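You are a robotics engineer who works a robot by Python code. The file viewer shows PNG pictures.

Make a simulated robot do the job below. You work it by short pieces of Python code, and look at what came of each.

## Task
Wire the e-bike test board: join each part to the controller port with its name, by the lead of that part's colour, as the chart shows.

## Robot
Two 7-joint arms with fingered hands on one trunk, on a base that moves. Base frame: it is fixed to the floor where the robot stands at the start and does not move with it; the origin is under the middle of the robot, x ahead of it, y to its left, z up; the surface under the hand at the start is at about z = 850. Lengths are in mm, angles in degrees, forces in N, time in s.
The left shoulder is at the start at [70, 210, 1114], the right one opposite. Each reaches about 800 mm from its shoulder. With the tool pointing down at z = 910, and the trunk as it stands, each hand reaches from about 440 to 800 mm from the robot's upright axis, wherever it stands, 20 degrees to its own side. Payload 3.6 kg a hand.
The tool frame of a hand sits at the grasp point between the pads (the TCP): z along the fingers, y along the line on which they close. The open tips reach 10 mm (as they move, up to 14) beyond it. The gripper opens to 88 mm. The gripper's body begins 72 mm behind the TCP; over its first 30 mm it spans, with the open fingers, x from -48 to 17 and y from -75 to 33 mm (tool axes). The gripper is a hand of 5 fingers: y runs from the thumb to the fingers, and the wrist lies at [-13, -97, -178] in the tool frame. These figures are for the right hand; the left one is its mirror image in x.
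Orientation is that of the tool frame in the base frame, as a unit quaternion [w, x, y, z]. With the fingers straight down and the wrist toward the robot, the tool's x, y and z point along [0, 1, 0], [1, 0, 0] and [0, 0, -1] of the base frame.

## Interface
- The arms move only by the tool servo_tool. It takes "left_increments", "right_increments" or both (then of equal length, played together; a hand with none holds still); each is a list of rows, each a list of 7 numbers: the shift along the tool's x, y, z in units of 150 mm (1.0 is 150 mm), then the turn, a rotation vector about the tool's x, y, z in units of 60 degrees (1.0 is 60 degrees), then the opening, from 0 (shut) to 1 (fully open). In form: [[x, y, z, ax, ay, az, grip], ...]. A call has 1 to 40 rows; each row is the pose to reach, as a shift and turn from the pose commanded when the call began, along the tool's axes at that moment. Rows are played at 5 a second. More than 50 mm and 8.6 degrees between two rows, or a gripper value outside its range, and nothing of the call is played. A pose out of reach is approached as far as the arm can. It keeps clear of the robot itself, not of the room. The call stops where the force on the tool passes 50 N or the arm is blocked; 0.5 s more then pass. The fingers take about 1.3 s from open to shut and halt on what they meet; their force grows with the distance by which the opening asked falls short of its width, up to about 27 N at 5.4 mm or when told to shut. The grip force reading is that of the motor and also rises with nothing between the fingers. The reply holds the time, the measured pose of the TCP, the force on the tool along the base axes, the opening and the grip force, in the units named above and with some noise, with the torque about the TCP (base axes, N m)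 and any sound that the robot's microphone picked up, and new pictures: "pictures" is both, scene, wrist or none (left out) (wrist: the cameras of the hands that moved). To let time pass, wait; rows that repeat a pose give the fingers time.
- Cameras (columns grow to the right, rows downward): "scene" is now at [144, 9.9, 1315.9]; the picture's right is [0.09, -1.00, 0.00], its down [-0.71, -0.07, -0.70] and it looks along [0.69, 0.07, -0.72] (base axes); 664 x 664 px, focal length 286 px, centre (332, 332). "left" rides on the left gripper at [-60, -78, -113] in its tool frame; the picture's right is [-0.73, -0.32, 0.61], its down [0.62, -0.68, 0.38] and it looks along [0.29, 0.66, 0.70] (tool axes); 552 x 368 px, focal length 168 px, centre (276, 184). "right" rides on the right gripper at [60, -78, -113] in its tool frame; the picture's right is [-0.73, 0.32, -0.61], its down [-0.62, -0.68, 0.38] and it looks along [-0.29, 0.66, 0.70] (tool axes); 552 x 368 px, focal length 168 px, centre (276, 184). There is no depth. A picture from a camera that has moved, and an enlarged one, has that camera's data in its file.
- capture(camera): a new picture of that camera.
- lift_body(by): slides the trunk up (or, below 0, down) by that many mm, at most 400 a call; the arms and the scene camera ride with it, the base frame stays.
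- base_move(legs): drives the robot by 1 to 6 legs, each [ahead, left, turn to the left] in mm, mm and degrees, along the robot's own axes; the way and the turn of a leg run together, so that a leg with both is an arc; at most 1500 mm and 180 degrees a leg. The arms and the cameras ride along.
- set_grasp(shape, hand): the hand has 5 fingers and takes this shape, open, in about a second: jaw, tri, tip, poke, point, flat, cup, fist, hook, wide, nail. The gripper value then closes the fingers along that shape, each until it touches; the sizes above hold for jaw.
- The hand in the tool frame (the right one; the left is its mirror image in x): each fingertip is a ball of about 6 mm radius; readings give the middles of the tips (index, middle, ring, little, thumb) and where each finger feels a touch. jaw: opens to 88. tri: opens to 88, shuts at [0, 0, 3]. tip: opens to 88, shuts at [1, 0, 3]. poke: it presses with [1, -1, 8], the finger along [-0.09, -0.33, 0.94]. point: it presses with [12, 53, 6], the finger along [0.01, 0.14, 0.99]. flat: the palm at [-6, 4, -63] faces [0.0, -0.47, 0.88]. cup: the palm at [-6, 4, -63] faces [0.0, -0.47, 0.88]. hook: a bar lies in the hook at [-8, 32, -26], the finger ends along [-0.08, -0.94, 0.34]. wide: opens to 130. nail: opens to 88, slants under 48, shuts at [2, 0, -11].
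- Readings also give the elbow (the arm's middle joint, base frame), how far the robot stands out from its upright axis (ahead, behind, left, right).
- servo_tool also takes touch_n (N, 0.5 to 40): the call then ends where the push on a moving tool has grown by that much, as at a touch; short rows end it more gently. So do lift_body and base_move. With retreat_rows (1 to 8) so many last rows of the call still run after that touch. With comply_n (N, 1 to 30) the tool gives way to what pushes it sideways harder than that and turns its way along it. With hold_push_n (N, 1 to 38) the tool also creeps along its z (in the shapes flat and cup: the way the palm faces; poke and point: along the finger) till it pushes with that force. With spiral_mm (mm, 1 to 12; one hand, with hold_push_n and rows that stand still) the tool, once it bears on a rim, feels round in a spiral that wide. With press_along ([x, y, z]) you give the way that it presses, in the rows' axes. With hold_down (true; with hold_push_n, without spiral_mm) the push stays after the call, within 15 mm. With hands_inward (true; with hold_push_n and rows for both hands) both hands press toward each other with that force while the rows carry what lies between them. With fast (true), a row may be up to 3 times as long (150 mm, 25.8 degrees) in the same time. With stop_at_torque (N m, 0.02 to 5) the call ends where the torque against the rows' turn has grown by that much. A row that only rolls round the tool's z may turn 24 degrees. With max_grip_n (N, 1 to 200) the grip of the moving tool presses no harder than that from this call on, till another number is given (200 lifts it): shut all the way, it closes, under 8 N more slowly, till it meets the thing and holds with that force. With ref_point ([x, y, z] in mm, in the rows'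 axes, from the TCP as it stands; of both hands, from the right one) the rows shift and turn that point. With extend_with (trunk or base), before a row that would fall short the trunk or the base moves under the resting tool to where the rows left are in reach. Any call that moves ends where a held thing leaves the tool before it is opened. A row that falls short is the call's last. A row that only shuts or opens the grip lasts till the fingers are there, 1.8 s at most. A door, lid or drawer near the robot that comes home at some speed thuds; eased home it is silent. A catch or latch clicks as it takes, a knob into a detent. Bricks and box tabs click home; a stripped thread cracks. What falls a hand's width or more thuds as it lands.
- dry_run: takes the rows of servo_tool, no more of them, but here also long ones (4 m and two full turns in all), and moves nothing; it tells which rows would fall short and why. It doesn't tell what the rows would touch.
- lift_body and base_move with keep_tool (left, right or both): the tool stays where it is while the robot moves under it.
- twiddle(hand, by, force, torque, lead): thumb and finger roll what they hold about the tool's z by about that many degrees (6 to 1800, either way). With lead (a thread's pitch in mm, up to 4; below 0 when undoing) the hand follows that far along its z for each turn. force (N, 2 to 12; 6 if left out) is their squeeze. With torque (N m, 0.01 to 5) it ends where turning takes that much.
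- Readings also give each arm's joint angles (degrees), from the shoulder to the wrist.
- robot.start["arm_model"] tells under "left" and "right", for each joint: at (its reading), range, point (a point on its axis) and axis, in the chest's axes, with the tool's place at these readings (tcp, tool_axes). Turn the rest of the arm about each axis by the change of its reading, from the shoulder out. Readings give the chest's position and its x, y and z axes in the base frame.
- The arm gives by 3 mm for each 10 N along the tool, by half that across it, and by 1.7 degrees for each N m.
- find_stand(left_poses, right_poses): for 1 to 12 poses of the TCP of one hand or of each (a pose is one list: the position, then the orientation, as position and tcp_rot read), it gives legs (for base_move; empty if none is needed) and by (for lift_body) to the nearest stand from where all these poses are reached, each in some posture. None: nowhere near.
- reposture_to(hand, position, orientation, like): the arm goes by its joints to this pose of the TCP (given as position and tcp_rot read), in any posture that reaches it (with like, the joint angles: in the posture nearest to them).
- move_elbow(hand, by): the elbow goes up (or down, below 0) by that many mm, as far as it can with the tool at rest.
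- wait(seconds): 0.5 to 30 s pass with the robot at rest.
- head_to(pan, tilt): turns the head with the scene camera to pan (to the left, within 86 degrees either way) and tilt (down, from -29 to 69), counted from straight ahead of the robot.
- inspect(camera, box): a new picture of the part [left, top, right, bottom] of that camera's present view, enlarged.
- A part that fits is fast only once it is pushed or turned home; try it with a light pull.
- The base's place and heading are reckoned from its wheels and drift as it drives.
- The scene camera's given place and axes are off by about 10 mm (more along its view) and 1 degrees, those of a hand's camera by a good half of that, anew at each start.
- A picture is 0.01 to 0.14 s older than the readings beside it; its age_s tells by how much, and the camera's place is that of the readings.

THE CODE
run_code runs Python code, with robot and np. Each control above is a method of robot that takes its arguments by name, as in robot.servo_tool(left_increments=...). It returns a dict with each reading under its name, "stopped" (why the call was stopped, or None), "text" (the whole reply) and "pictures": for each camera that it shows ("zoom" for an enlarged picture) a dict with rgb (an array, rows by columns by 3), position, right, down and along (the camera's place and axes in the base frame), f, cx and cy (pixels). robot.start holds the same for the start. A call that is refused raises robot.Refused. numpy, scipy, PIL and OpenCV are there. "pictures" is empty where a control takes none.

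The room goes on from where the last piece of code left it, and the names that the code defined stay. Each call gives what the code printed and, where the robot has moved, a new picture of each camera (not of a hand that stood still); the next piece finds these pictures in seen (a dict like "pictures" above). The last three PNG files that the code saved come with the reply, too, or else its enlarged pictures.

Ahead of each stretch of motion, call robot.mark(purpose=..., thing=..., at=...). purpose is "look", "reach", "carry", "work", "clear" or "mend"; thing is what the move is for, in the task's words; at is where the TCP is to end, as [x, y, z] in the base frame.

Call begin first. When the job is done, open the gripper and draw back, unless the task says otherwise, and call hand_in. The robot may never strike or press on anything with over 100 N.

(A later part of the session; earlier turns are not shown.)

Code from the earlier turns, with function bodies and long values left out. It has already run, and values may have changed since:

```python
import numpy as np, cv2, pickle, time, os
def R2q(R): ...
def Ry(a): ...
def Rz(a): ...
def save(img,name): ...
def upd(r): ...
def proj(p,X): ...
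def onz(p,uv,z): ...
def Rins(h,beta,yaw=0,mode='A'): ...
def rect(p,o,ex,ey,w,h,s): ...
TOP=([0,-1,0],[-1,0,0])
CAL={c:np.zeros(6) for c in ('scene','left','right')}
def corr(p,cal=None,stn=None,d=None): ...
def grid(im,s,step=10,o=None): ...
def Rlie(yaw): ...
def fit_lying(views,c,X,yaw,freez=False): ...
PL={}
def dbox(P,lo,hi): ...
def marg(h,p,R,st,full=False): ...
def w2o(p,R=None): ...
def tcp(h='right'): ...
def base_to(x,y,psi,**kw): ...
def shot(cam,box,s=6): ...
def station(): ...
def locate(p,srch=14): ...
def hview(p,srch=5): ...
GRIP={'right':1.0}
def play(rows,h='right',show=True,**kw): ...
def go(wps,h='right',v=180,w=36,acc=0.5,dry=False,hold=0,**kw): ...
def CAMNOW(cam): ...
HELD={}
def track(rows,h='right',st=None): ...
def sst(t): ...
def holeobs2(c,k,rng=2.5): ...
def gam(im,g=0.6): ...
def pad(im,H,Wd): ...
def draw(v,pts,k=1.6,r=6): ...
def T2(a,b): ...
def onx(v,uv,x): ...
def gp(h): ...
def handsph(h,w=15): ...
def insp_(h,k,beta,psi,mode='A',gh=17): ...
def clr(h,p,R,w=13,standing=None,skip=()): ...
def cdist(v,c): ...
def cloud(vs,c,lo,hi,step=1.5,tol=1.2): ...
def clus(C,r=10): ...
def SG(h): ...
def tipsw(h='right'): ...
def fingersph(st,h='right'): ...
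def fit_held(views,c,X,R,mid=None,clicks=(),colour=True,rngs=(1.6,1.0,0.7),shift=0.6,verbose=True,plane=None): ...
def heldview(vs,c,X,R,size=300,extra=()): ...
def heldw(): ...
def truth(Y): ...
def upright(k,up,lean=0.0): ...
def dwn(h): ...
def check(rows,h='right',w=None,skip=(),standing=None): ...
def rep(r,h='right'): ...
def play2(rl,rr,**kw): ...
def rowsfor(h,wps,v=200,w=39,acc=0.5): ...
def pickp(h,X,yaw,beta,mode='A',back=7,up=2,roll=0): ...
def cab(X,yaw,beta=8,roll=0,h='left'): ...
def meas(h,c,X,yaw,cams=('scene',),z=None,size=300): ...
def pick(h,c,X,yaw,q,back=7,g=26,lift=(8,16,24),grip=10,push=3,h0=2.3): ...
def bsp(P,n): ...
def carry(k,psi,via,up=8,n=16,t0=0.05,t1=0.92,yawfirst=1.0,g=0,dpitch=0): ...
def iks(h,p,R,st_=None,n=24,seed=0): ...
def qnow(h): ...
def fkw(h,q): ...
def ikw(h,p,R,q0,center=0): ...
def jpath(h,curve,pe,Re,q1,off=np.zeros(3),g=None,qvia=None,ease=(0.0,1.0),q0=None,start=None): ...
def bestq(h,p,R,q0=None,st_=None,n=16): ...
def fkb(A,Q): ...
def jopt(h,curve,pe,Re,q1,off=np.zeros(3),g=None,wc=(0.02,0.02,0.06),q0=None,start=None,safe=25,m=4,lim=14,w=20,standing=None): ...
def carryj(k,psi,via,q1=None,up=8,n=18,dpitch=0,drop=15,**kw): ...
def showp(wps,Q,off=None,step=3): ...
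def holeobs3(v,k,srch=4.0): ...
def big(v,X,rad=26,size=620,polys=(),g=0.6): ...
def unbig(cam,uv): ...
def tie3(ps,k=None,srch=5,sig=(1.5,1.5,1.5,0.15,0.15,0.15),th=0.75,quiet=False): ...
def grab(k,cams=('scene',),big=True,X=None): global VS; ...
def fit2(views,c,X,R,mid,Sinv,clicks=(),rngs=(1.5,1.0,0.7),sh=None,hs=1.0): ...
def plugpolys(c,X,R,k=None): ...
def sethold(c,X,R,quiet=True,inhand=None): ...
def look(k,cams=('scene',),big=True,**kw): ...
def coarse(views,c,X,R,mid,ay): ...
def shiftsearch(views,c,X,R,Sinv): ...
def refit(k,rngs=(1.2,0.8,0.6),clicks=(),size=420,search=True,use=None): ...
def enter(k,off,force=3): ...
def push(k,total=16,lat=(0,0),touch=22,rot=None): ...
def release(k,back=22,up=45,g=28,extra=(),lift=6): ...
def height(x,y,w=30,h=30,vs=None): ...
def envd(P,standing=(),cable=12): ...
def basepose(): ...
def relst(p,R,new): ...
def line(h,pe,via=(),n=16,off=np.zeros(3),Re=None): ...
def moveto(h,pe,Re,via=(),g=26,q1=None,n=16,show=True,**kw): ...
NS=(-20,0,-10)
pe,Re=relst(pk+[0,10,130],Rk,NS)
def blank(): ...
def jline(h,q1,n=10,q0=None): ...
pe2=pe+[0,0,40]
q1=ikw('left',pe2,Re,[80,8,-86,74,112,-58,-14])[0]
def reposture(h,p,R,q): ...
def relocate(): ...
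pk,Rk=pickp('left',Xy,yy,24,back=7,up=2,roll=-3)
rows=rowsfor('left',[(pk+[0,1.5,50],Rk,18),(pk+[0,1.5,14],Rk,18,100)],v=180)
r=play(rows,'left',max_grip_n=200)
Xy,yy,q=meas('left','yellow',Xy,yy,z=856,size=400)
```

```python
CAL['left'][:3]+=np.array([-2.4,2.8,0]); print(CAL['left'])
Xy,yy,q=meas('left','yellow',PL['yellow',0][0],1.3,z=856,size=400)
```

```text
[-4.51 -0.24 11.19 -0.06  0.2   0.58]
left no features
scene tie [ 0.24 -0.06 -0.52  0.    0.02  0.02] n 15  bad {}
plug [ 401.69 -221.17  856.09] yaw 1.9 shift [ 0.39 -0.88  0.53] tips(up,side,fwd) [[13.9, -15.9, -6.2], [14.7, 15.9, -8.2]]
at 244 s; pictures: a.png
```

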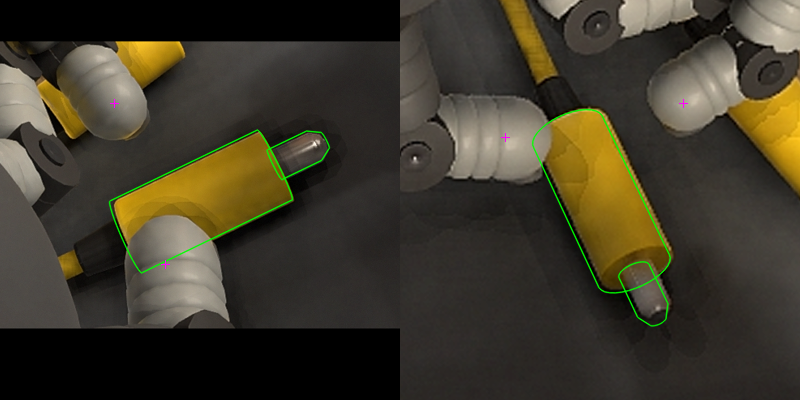

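```python
CAL['left'][1]-=0.5
def pick(h,c,X,yaw,q,back=7,g=None,side=0,lift=(8,16,24),grip=7,push=3,h0=2.3):
    p,R=tcp(h); m=q.mean(0); B=Rlie(yaw); lat=B@np.array([0,side-m[1],-back-m[2]]); dz=q[:,0].min()-h0+2.5; G=GRIP[h] if g is None else g/88
    n=max(2,int(np.ceil(dz/5))); rows=[(p+lat*min(1,(i+1)/2 if n>2 else 1)+[0,0,-dz*(i+1)/n],R,G) for i in range(n)]
    if np.linalg.norm(lat)>2.5: rows=[(p+lat,R,G)]+[(p+lat+[0,0,-dz*(i+1)/n],R,G) for i in range(n)]
    r=play(rows,h,touch_n=2.5,max_grip_n=5); print('   went down %.1f of %.1f'%(p[2]-tcp(h)[0][2],dz-2.5))
    p,R=tcp(h); r=play([(p,R,0)]*2,h,hold_push_n=push,press_along=dwn(h),max_grip_n=5); print('  ',r[h+'_fingertips'][0],r[h+'_fingertips'][4])
    HELD['h']=h; HELD['h0']=2.2; p,R=tcp(h); mid=tipsw(h).mean(0); Xc=mid-B@np.array([2.2,0,-back]); sethold(c,Xc,B)
    if lift: r=play([(p+[0,0,d],R,0) for d in lift],h,max_grip_n=grip); print('  ',r[h+'_fingertips'][0],r[h+'_fingertips'][4])
    return r
r=pick('left','yellow',Xy,yy,q,back=6,side=2.5)
X,Rp=look(None,('scene',),big=False)
def hp(X,yaw,pitch=0):
    Rt=Rz(yaw)@Ry(-pitch)@Rlie(0)@HELD['R'].T; return (np.array(X,float)-Rt@HELD['X'],Rt,0)
wl=[hp([430,-220,950],0,5),hp([485,-200,1030],0,20),hp([490,-110,1050],-5,22),hp([485,-50,1000],-10,12)]
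rows=rowsfor('left',wl,v=160); check(rows,'left'); track(rows,'left')
```

```text
t 245.7 stop  | p [ 405.1 -220.5  847. ] F [-0.6, -0.3, 0.2] w 18.5 g 0.0 q [62, 4, -83, 61, 104, -55, -30]
   > left_touch: [[3.0, 32.5, -16.0], -, -, -, -]
   went down 12.6 of 11.6
t 247.5 stop  | p [ 405.8 -220.2  845.5] F [-0.2, -0.2, 2.4] w 9.5 g 5.1 q [62, 3, -82, 61, 104, -55, -30]
   > left_touch: [[-1.6, 5.1, -9.5], -, -, -, [-1.8, -8.3, -11.1]]
   [-3.6, 9.2, -10.8] [-2.6, -12.2, -12.7]
t 248.6 stop  | p [ 405.4 -218.3  868.6] F [0.2, -0.1, -0.7] w 7.2 g 6.8 q [64, 5, -82, 64, 103, -56, -26]
   > left_touch: [[-2.0, 4.9, -9.9], -, -, -, [-2.2, -7.3, -11.4]]
   [-3.5, 8.7, -10.1] [-1.9, -12.1, -11.6]
pts [('l', 0, 43), ('l', 1, 25), ('s', 0, 23), ('s', 1, 6)] shift [-0.02 -0.49 -0.17] sd tip [0.81 0.67 1.72] sd ang [1.   1.54]
held: pitch 26.9 skew -1.8 pinch (h,side,fwd) [ 0.94  1.   -4.87]
rows 14 clear [(16.1, 'box', 8, 0), (48.0, 'shelf', 47, 3), (49.7, 'chart', 68, 13)] | dry: every row is in reach 
track: max err 0.0 min margin 10 end q [ 80.  29. -82.  77. 119. -71. -44.] max step 5.0
at 249 s; pictures: scene, left, a.png
```

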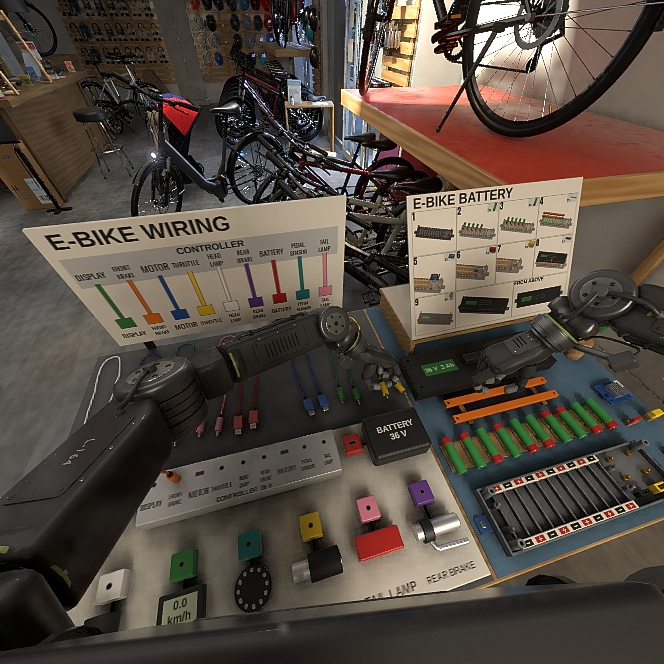

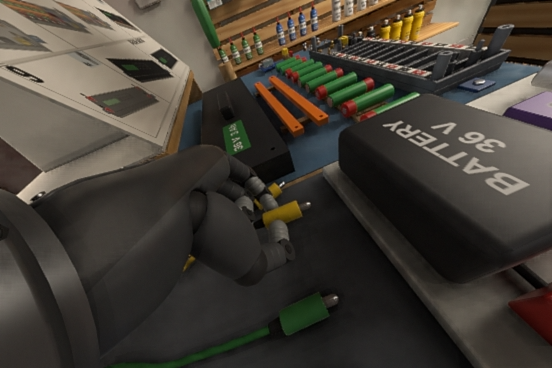

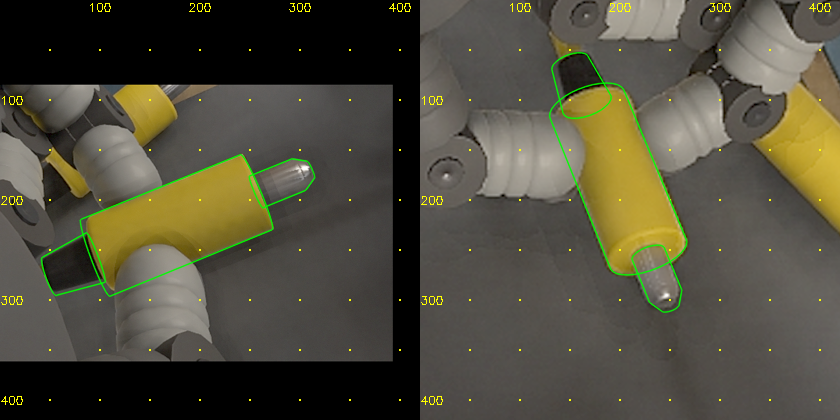

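```python
robot.mark(purpose='carry',thing='yellow plug, over the green lead to unhook it',at=[500.,-143.,850.])
r=play(rows,'left',max_grip_n=7); print(r['left_fingertips'][0],r['left_fingertips'][4])
s=shot('scene',[250,220,440,420],5); v=shot('right',[270,90,420,230],5)
save(np.hstack([pad(gam(s['rgb']),900,900)[100:900],pad(gam(v['rgb']),800,600)]),'a')
```

```text
t 251.9 stop  | p [489.4 -52.4 991.6] F [0.1, -0.7, -0.5] w 7.1 g 6.6 q [78, 29, -78, 78, 116, -72, -42]
   > left_touch: [[-2.5, 5.1, -9.5], -, -, -, [-1.7, -7.1, -10.6]]
[-3.5, 8.7, -10.1] [-1.9, -12.1, -11.6]
at 252 s; pictures: scene, left, a.png
```

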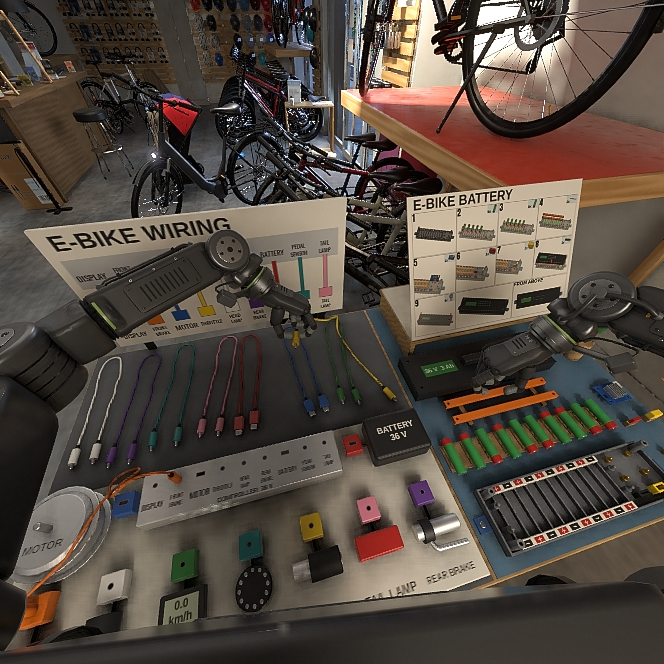

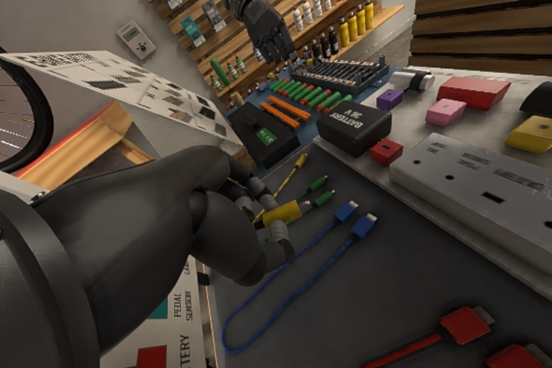

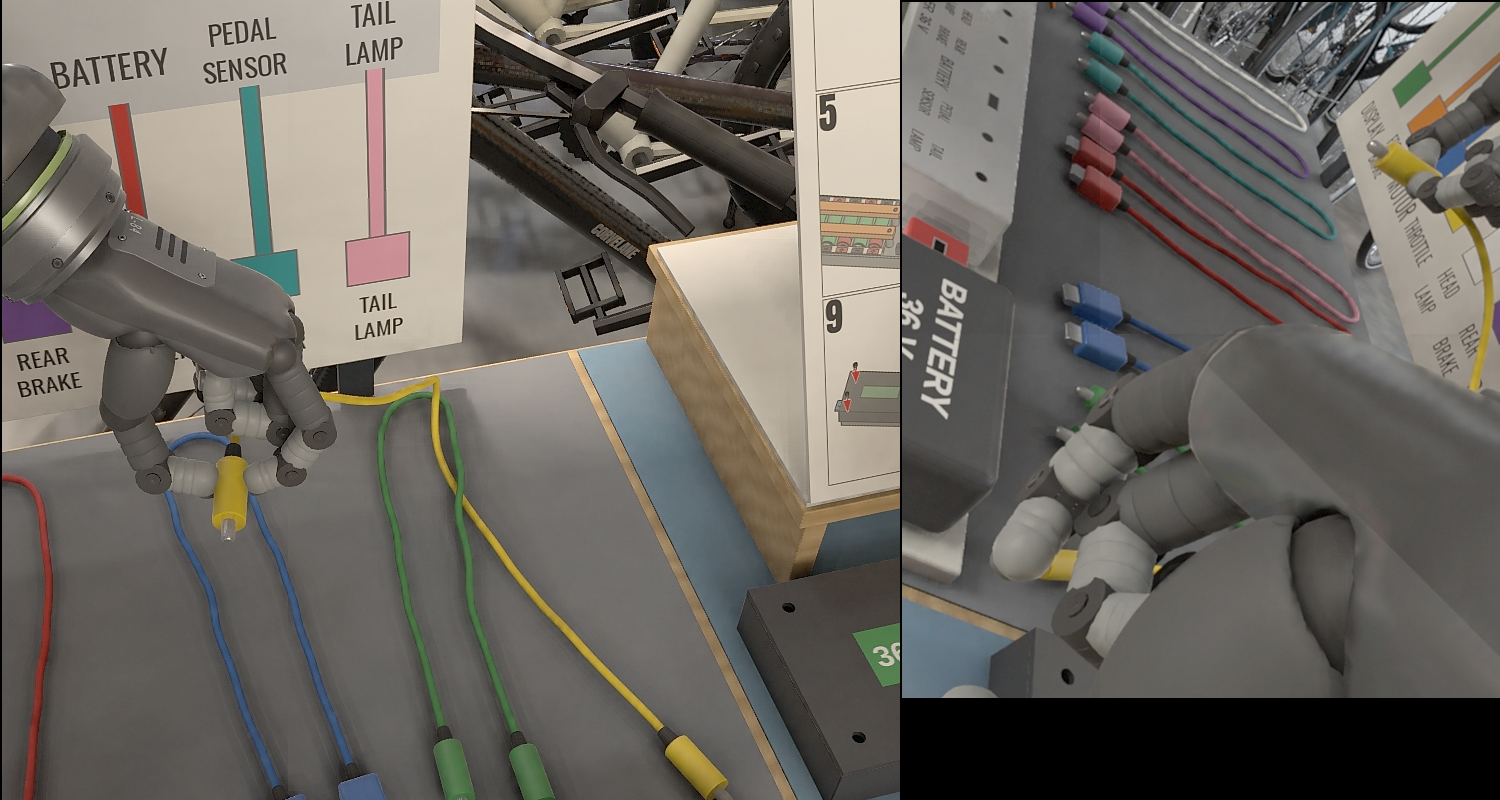

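```python
s['d']=np.array([0.24,-0.06,-0.52,0,.02,.02]); cs=corr(s)
print([onz(cs,(u,v+100),853).round(0).tolist() for u,v in ((410,620),(470,620),(425,680),(492,680),(395,540),(462,540),(415,393))])
wl=[hp([495,-75,925],-6,3),hp([495,-125,880],-2,0),hp([497,-143,866],0,0),hp([497,-143,860],0,0)+(60,)]
rows=rowsfor('left',wl,v=140); check(rows,'left',skip=('table',)); track(rows,'left')
```

```text
[[513.0, -130.0, 853.0], [506.0, -158.0, 853.0], [478.0, -128.0, 853.0], [470.0, -158.0, 853.0], [564.0, -135.0, 853.0], [555.0, -168.0, 853.0], [665.0, -172.0, 853.0]]
rows 9 clear [(23.2, 'chart', 68, 5)] | dry: every row is in reach 
track: max err 0.0 min margin 9 end q [ 68.   1. -86.  31. 125. -69. -55.] max step 8.0
at 252 s; pictures: scene
```

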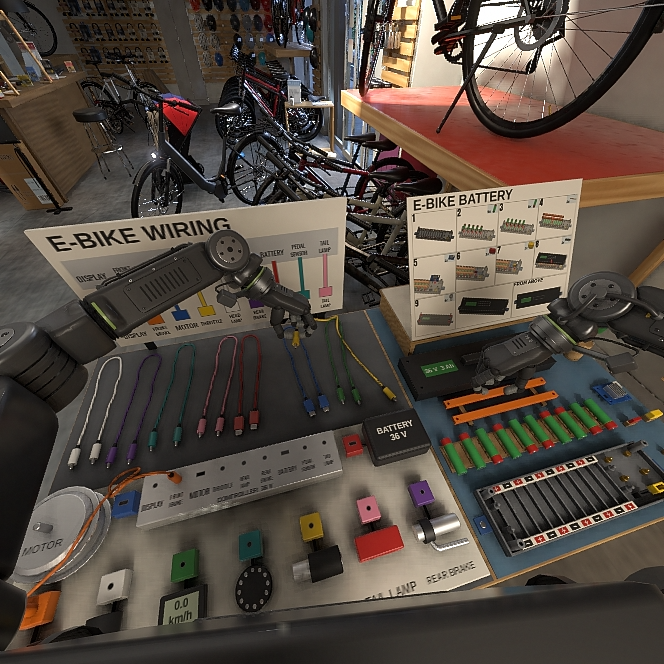

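```python
r=play(rows,'left',max_grip_n=7)
p,R=tcp('left'); robot.mark(purpose='clear',thing='yellow plug',at=[float(x) for x in p+[-40,40,110]])
r=play([(p,R,22/88)],'left',max_grip_n=200)
r=go([(p+[-4,0,25],R,22,100),(p+[-40,70,120],R,26)],'left',v=200)
s=shot('scene',[250,280,440,440],6); save(gam(s['rgb']),'a')
```

```text
t 254.3 stop  | p [ 498.5 -144.8  848.4] F [0.5, 0.7, 0.0] w 7.9 g 7.0 q [66, 1, -77, 32, 116, -71, -53]
   > left_touch: [[-2.0, 4.9, -9.9], -, -, -, [-1.5, -9.0, -11.0]]
t 255.7 stop  | p [ 498.4 -145.7  850.3] F [0.2, -0.7, 2.2] w 23.7 g 0.0 q [66, 1, -77, 32, 116, -71, -53]
t 257.7 stop  | p [459.2 -73.9 968.1] F [0.2, -0.2, -0.1] w 25.1 g 0.1 q [74, 28, -79, 79, 118, -68, -29]
at 258 s; pictures: scene, left, a.png
```

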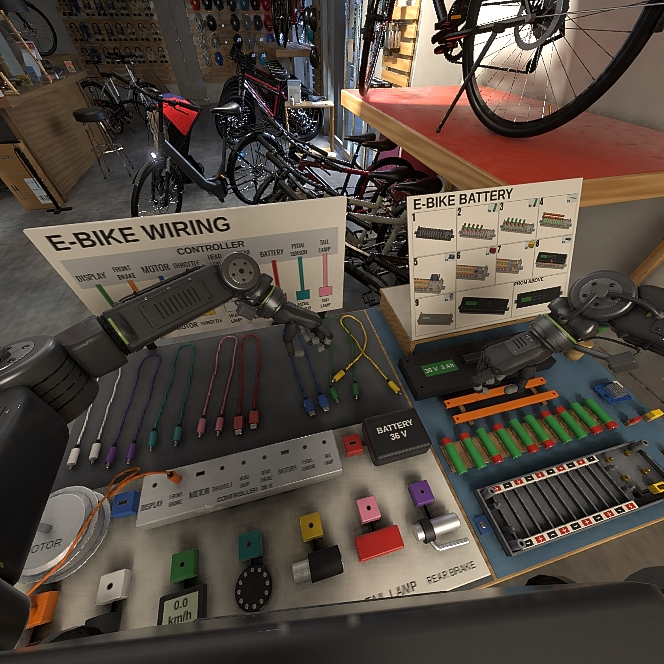

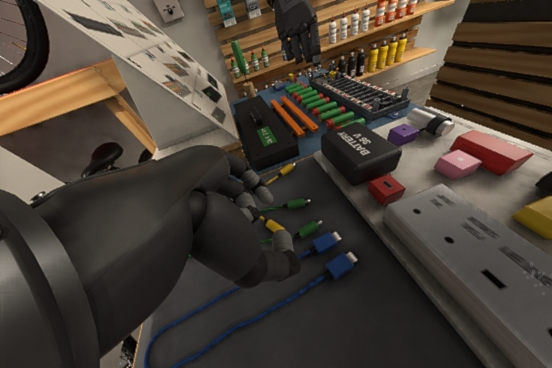

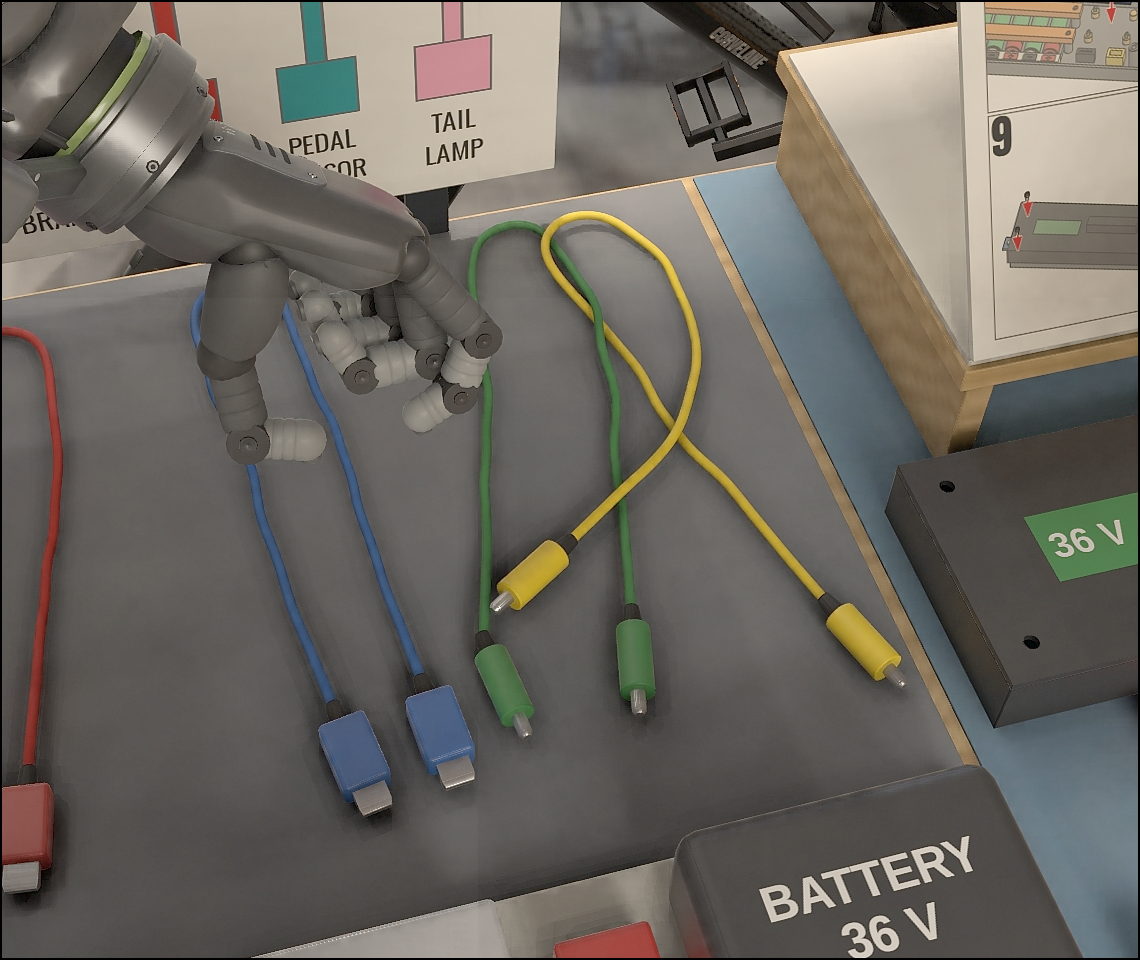

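```python
s['d']=np.array([0.24,-0.06,-0.52,0,.02,.02]); cs=corr(s)
P_=lambda u,v,z=856:onz(cs,(u,v),z)
for key,uv,y0 in ((('yellow',0),(533,575),-55),(('yellow',1),(864,640),20),(('green',0),(502,682),0),(('green',1),(635,660),-18),(('blue',0),(354,758),4),(('blue',1),(440,730),5)):
    X,y,e=fit_lying([cs],key[0],P_(*uv),y0); print(key,X,round(y,1),round(e,2)); PL[key]=(X,y)
Xy,yy=PL['yellow',0]; pk,Rk=pickp('right',Xy,yy,24,back=7)
im=gam(rect(cs,[520,-170,853],*TOP,220,300,3)).copy(); S=handsph('right',18); Pw=pk+S[:,:3]@Rk.T
for P,r_ in zip(Pw,S[:,3]):
    if P[2]-r_<864: cv2.circle(im,(int((-170-P[1]+110)*3),int((520-P[0]+150)*3)),int(r_*3),(255,0,255) if P[2]-r_<855 else (0,255,255),1)
save(im,'a')
st=station(); print(marg('right',pk,Rk,st),marg('left',*pickp('left',Xy,yy,24),st),marg('left',*pickp('left',Xy,yy,28,'B'),st))
for X in ((520,-120,1250),(480,-60,1290),(450,0,1270)):
    print(X,[marg('right',np.array(X,float),Rins('right',b,ps),st) for b in (22,45) for ps in (0,30,60)])
print([marg('right',*insp_('right','c_yellow',16,ps),st) for ps in (60,72,85,95)],[marg('right',*insp_('right','p_yellow',20,ps),st) for ps in (0,25,45,72)],[marg('left',*insp_('left','p_yellow',20,ps),st) for ps in (0,-25,-45,-72)])
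```

```text
('yellow', 0) [ 473.14 -135.8   856.  ] -58.2 0.14
('yellow', 1) [ 413.23 -248.27  856.  ] 18.4 0.15
('green', 0) [ 429.29 -112.07  856.  ] 6.2 0.26
('green', 1) [ 427.11 -162.46  856.  ] -13.3 0.18
('blue', 0) [414.19 -53.05 856.  ] 6.9 0.58
('blue', 1) [416.81 -85.13 856.  ] 2.6 0.36
45 -1 -1
(520, -120, 1250) [29, 43, 2, 39, 24, -1]
(480, -60, 1290) [25, 39, 13, 32, 30, -1]
(450, 0, 1270) [21, 31, 26, 35, 36, 9]
[38, 41, 32, 20] [2, 1, 6, 17] [3, -1, -1, 7]
at 258 s; pictures: a.png
```

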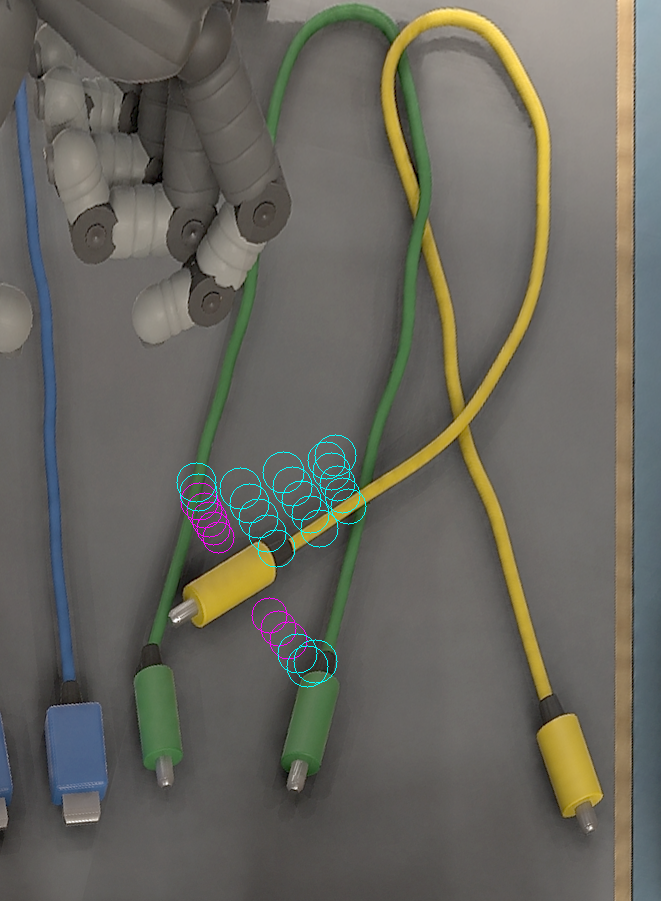

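```python
pk,Rk=pickp('right',Xy,-53,24,back=7.5)
robot.mark(purpose='reach',thing='yellow plug',at=[float(x) for x in pk])
pl,Rl=tcp('left'); Rl2=Rz(12)@Rl; pl2=np.array([410,235,985.]); print(marg('left',pl2,Rl2,st))
rowsL=rowsfor('left',[(pl+[-10,60,25],Rl,26),(pl2,Rl2,26)],v=220); check(rowsL,'left'); track(rowsL,'left')
wr=moveto('right',pk+[0,0,45],Rk,via=[(360,-290,1000),(460,-170,960)],g=20)+[(pk+[0,0,15],Rk,19,90)]
rowsR=rowsfor('right',wr,v=200); check(rowsR,'right',skip=('table',)); track(rowsR,'right')
```

```text
21
rows 10 clear [(65.1, 'chart', 68, 0), (111.9, 'c_orange', 13, 7)] | dry: every row is in reach 
track: max err 0.0 min margin 7 end q [ 71.  80. -81. 101. 133. -74. -48.] max step 8.0
goal q [(16, [99, 32, -131, 90, -30, 20, 151]), (42, [82, 39, -105, 90, 112, -33, -5])]
   [ 345. -301.  986.] z [-0.2  0.1 -1. ] [114, 69, -127, 108, -46, 57, 126]
   [ 396. -243.  973.] z [-0.2  0.2 -1. ] [110, 56, -128, 104, -40, 44, 136]
   [ 444. -186.  944.] z [-0.2  0.3 -0.9] [105, 43, -129, 97, -35, 32, 144]
   [ 477. -139.  892.] z [-0.2  0.3 -0.9] [99, 32, -131, 90, -30, 20, 151]
rows 12 clear [(24.2, 'shelf', 68, 11), (96.4, 'box', 0, 2)] | dry: every row is in reach 
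track: max err 0.0 min margin 12 end q [  91.   33. -125.   87.  -40.   21.  154.] max step 7.0
at 258 s; pictures: scene
```

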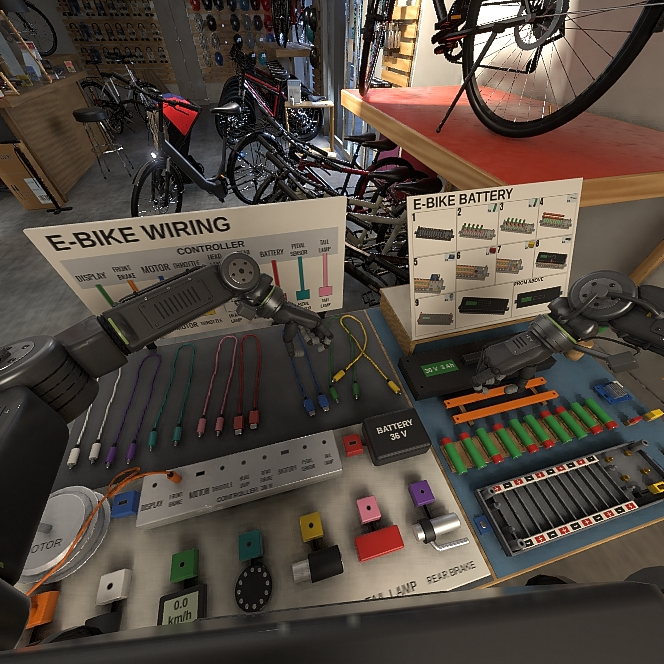

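```python
_envd=envd
def envd(P,standing=(),cable=12):
    D=_envd(P,standing,cable); D['stand']=dbox(P,[505,-700,800],[700,-300,1150]); return D
pl2=np.array([420,195,975.]); Rl2=Rz(14)@Rl
rowsL=rowsfor('left',[(pl+[-10,60,20],Rl,26),(pl2,Rl2,26)],v=220); track(rowsL,'left'); check(rowsR,'right',skip=('table',))
r=play2(rowsL,rowsR)
Xy,yy,q=meas('right','yellow',Xy,-58,z=856,size=400)
```

```text
track: max err 0.0 min margin 13 end q [ 70.  76. -80. 102. 130. -68. -42.] max step 8.0
rows 12 clear [(8.3, 'stand', 68, 8), (96.4, 'box', 0, 2)] | dry: every row is in reach 
t 261.4 stop  | p [416.9 193.7 974. ] F [0.5, 0.0, 0.9] w 25.1 g 0.1 q [64, 76, -74, 104, 129, -68, -41]
t 261.4 stop  | p [ 475.6 -139.4  862.9] F [-0.2, 0.2, -0.4] w 19.4 g 0.0 q [91, 34, -126, 88, -39, 20, 154]
right tie [ 0.51 -0.95  0.42 -0.05 -0.04  0.  ] n 13  bad {}
scene tie [ 0.17 -0.05 -0.46  0.    0.01  0.02] n 15  bad {}
plug [ 473.17 -135.67  856.25] yaw -57.9 shift [ 0.25 -0.02  0.24] tips(up,side,fwd) [[17.4, 16.0, -7.0], [18.9, -15.9, -10.5]]
at 261 s; pictures: scene, right, left, a.png
```

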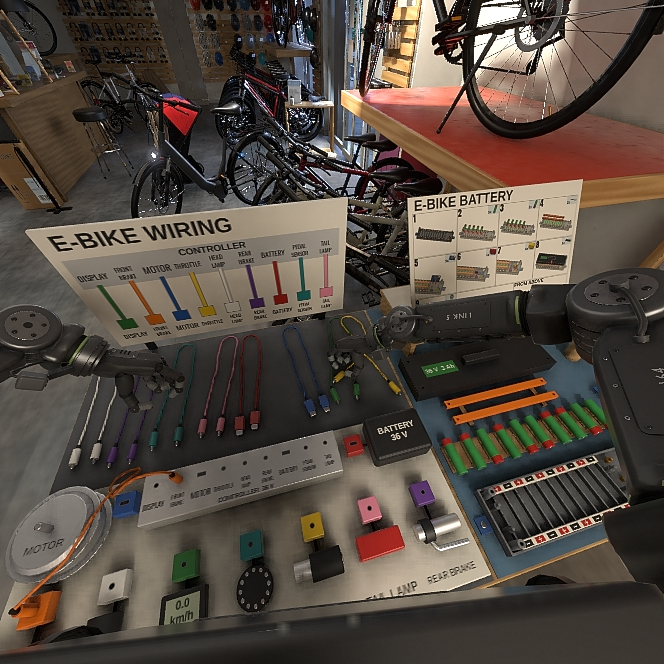

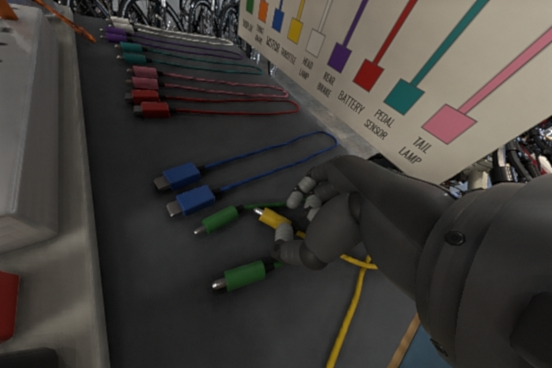

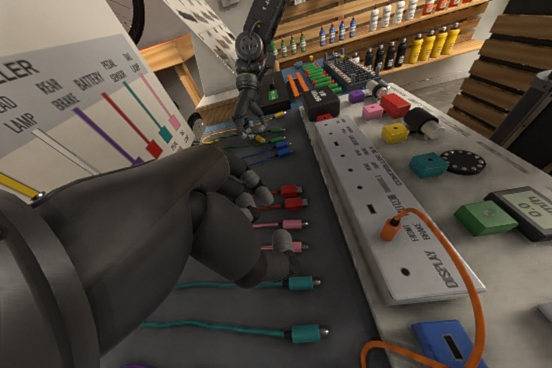

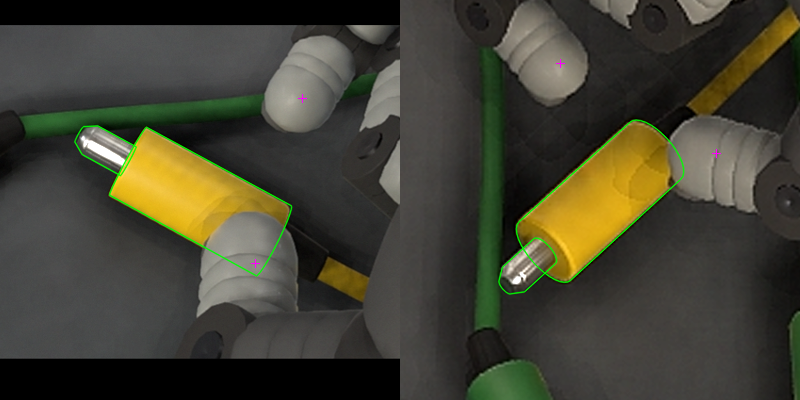

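```python
r=pick('right','yellow',Xy,yy,q,back=7)
X,Rp=look(None,('scene',),big=False,size=330)
Re=Rins('right',52,25); Xe=np.array([505,-95,1315.]); pe=Xe-Re@HELD['X']; print(marg('right',pe,Re,st))
q1=bestq('right',pe,Re)
wps,Q=jopt('right',bsp([X,(490,-125,960),(520,-110,1100),(520,-105,1220),Xe],16),pe,Re,q1,HELD['X'],0,wc=(0.05,0.05,0.02)); showp(wps,Q,step=4)
rows=rowsfor('right',wps,v=150); check(rows,'right',skip=('table',)); track(rows,'right')
```

```text
t 263.3 stop stopped in row 4 (right hand): the force on the tool changed by as much as  | p [ 476.1 -138.7  846.3] F [0.0, -0.1, 1.5] w 18.9 g 0.0 q [88, 33, -125, 86, -39, 20, 152]
   went down 16.6 of 15.1
t 265.0 stop  | p [ 476.6 -138.1  846.2] F [1.7, 0.0, 3.1] w 9.9 g 4.6 q [88, 33, -125, 86, -39, 20, 152]
   > right_touch: [[3.0, 4.9, -11.0], -, -, -, [2.6, -8.3, -12.1]]
   [3.0, 9.4, -11.3] [1.6, -12.6, -12.1]
t 266.1 stop  | p [ 476.6 -138.1  869.4] F [0.2, 0.1, 1.2] w 7.8 g 3.2 q [93, 33, -127, 88, -39, 20, 154]
   > right_touch: [[3.0, 5.0, -10.1], -, -, -, [2.3, -7.4, -10.1]]
   [3.0, 9.2, -10.6] [2.4, -12.8, -11.0]
pts [('r', 0, 50), ('r', 1, 20), ('s', 0, 37), ('s', 1, 17)] shift [-0.1  -0.17 -0.22] sd tip [1.06 0.31 1.69] sd ang [0.8  1.44]
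held: pitch 22.6 skew 0.0 pinch (h,side,fwd) [ 1.13 -0.81 -7.09]
17
goal q [(17, [133, 24, -113, 70, -16, 64, 79]), (14, [126, 26, -100, 70, -28, 67, 86])]
   [ 493. -119.  983.] z [ 0.   0.2 -1. ] [110, 31, -130, 95, -36, 19, 139]
   [ 513. -113. 1096.] z [ 0.2  0.1 -1. ] [120, 31, -125, 92, -29, 31, 119]
   [ 517. -104. 1206.] z [ 0.4  0.2 -0.9] [127, 28, -118, 83, -22, 47, 98]
   [ 505.  -95. 1315.] z [ 0.6  0.3 -0.8] [133, 24, -113, 70, -16, 64, 79]
rows 18 clear [(13.3, 'stand', 68, 0), (112.1, 'chart', 60, 10)] | dry: every row is in reach 
track: max err 0.0 min margin 11 end q [121.  26. -91.  70. -37.  70.  90.] max step 5.0
at 266 s; pictures: scene, right, a.png
```

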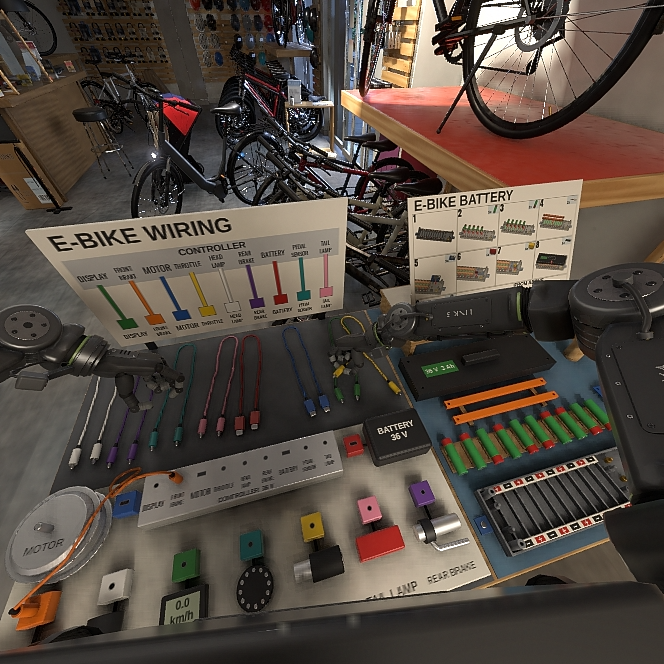

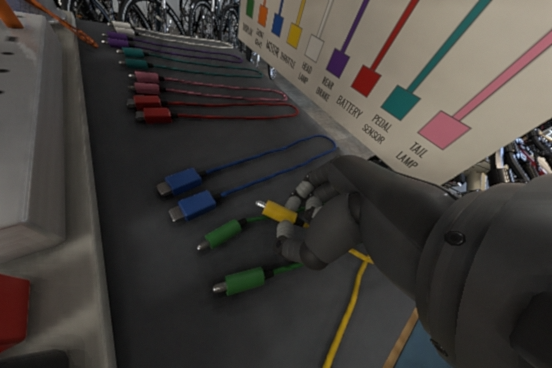

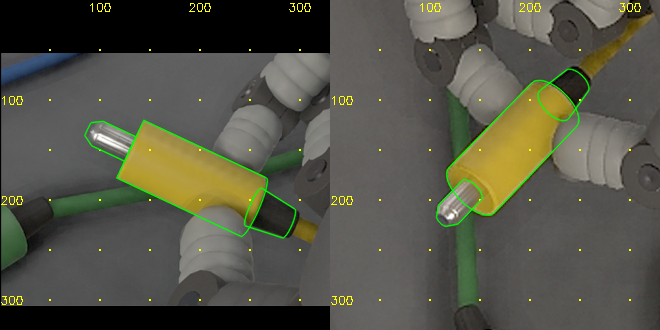

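```python
robot.mark(purpose='carry',thing='yellow lead, drawn up and out of the green loop',at=[float(x) for x in pe])
r=play(rows,'right',max_grip_n=7); print(r['right_fingertips'][0],r['right_fingertips'][4])
s=shot('scene',[240,130,440,430],4); v=shot('left',[170,40,330,200],5)
save(np.hstack([pad(gam(s['rgb']),1200,800)[300:],pad(gam(v['rgb']),900,700)]),'a')
```

```text
t 270.4 stop stopped in row 18 (right hand): the held thing left the tool; the commanded | p [ 516.5  -91.  1302.5] F [1.1, -0.4, -0.4] w 0.0 g 1.2 q [120, 27, -90, 72, -38, 69, 93]
   > heard: thud
[2.0, 3.6, -9.8] [2.2, -7.1, -11.0]
at 270 s; pictures: scene, right, a.png
```

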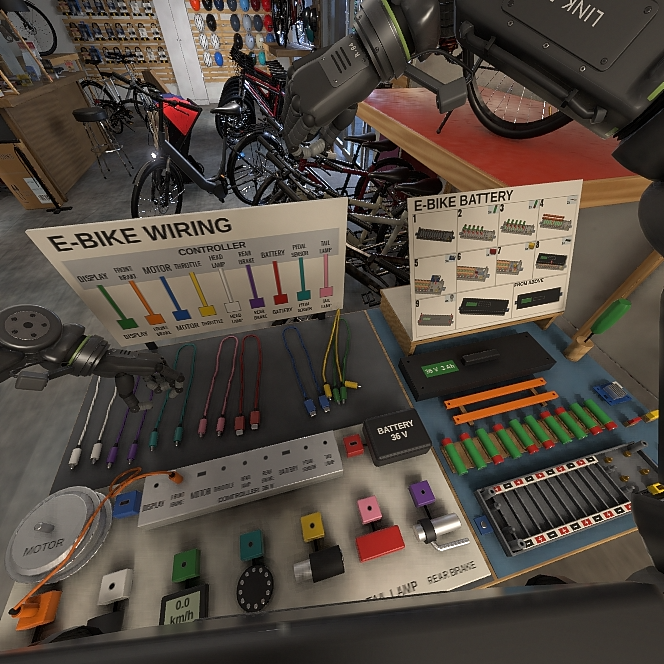

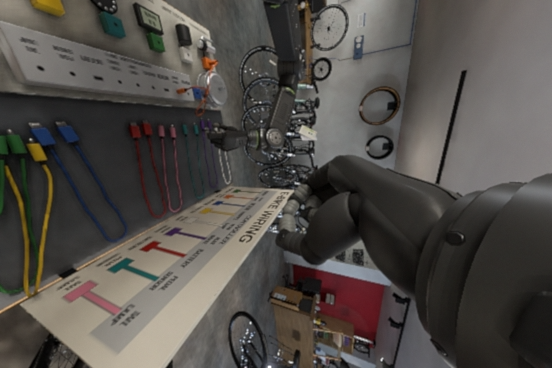

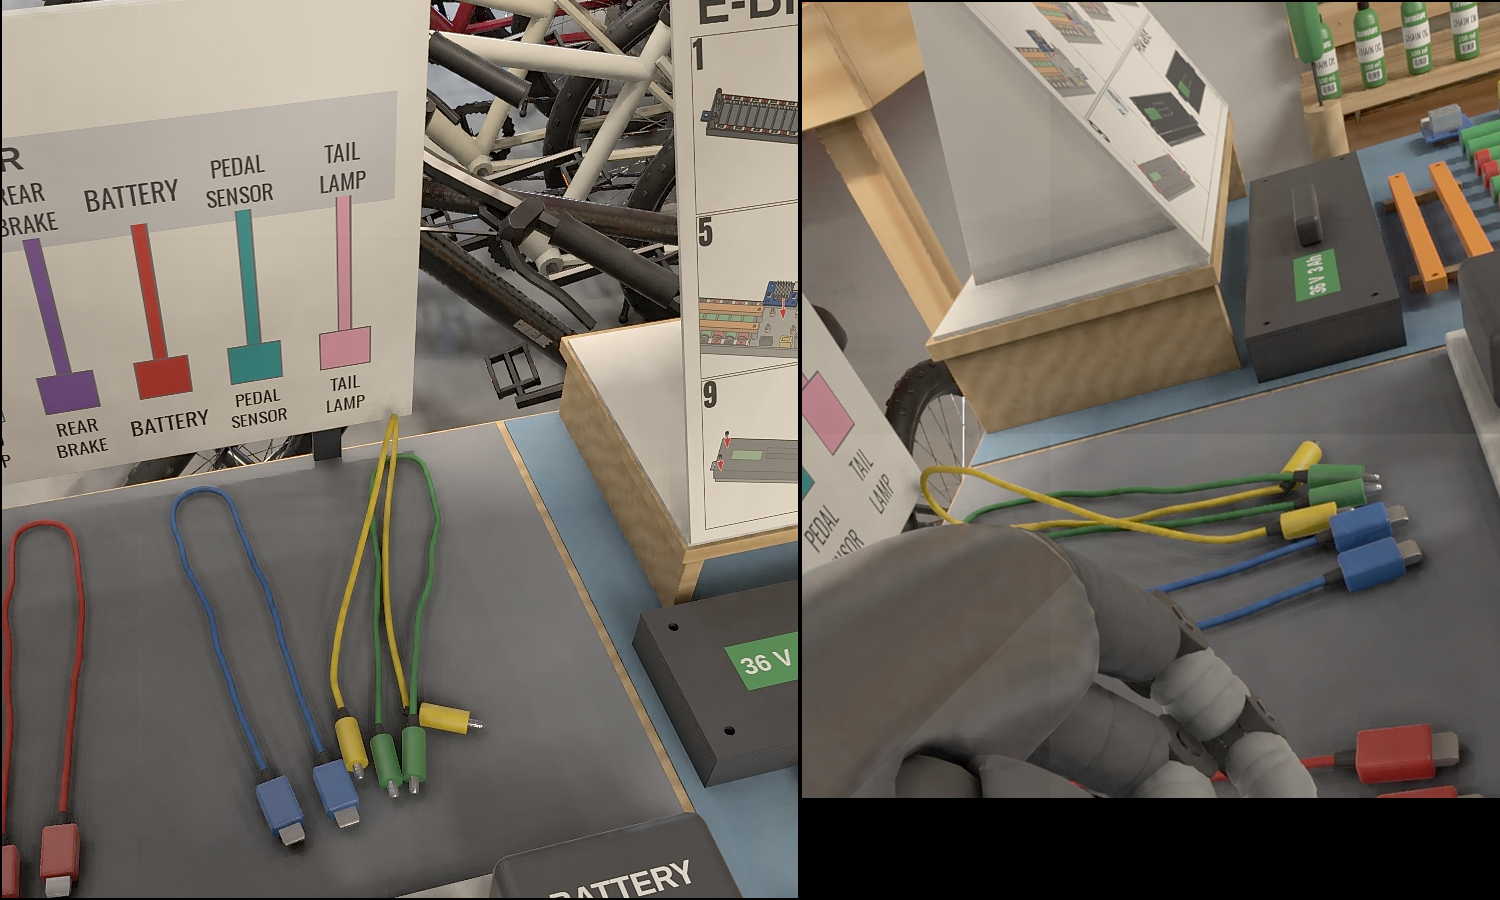

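```python
s=shot('scene',[270,290,390,430],6); hview(shot('scene',[170,400,440,580],3)); s['d']=np.array([0.2,-0.06,-0.5,0,.02,.02]); cs=corr(s)
v=shot('right',[0,100,110,310],6); cv_=corr(v)
save(np.hstack([gam(rect(cs,[530,-125,855],*TOP,170,290,3.6)),gam(rect(cs,[440,-125,856],*TOP,120,120,6.0)).repeat(1,0).tolist() and pad(gam(rect(cs,[440,-125,856],*TOP,120,120,6.0)),1044,720)]),'a')
save(gam(np.rot90(v['rgb'],1)),'b')
```

```text
scene n 20 res 0.02 0.06 d [ 0.56 -0.05 -0.35  0.    0.06  0.02]
Traceback (most recent call last):
  File "code170", line 3, in <module>
    save(np.hstack([gam(rect(cs,[530,-125,855],*TOP,170,290,3.6)),gam(rect(cs,[440,-125,856],*TOP,120,120,6.0)).repeat(1,0).tolist() and pad(gam(rect(cs,[440,-125,856],*TOP,120,120,6.0)),1044,720)]),'a')
         ~~~~~~~~~^^^^^^^^^^^^^^^^^^^^^^^^^^^^^^^^^^^^^^^^^^^^^^^^^^^^^^^^^^^^^^^^^^^^^^^^^^^^^^^^^^^^^^^^^^^^^^^^^^^^^^^^^^^^^^^^^^^^^^^^^^^^^^^^^^^^^^^^^^^^^^^^^^^^^^^^^^^^^^^^^^^^^^^^^^^^^^^^^^^^
ValueError: all the input array dimensions except for the concatenation axis must match exactly, but along dimension 0, the array at index 0 has size 1045 and the array at index 1 has size 1044
at 270 s; pictures: 1886_zoom.png, 1887_zoom.png, 1888_zoom.png
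```

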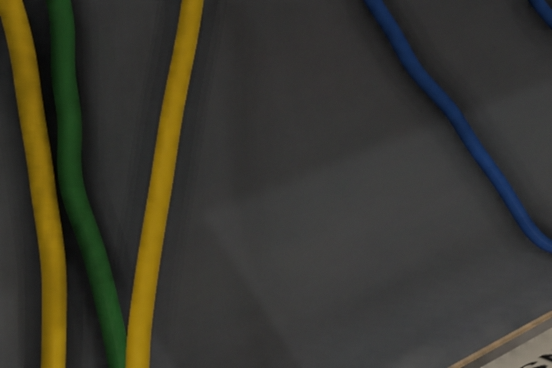

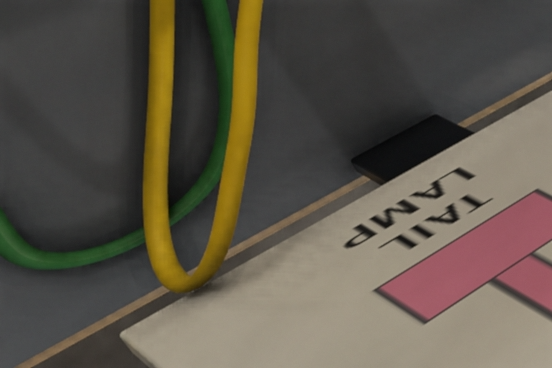

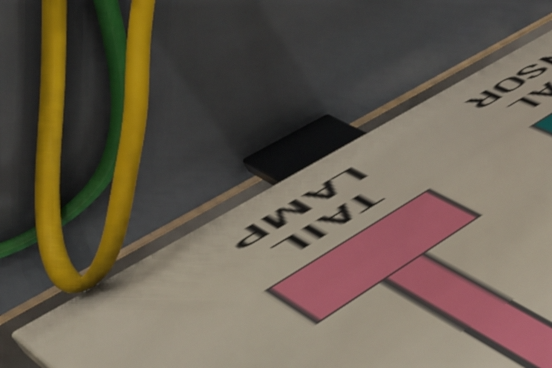

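```python
def hs(*ims):
    H=max(i.shape[0] for i in ims); return np.hstack([pad(i,H,i.shape[1]) for i in ims])
v2=shot('left',[225,105,290,165],6)
save(hs(grid(gam(rect(cs,[440,-125,856],*TOP,130,120,5.5)),5.5,10),gam(v['rgb'][:560,:420]),),'a')
save(cv2.resize(gam(v2['rgb']),None,fx=2.2,fy=2.2,interpolation=cv2.INTER_CUBIC),'b')
```

```text
at 270 s; pictures: a.png, b.png
```

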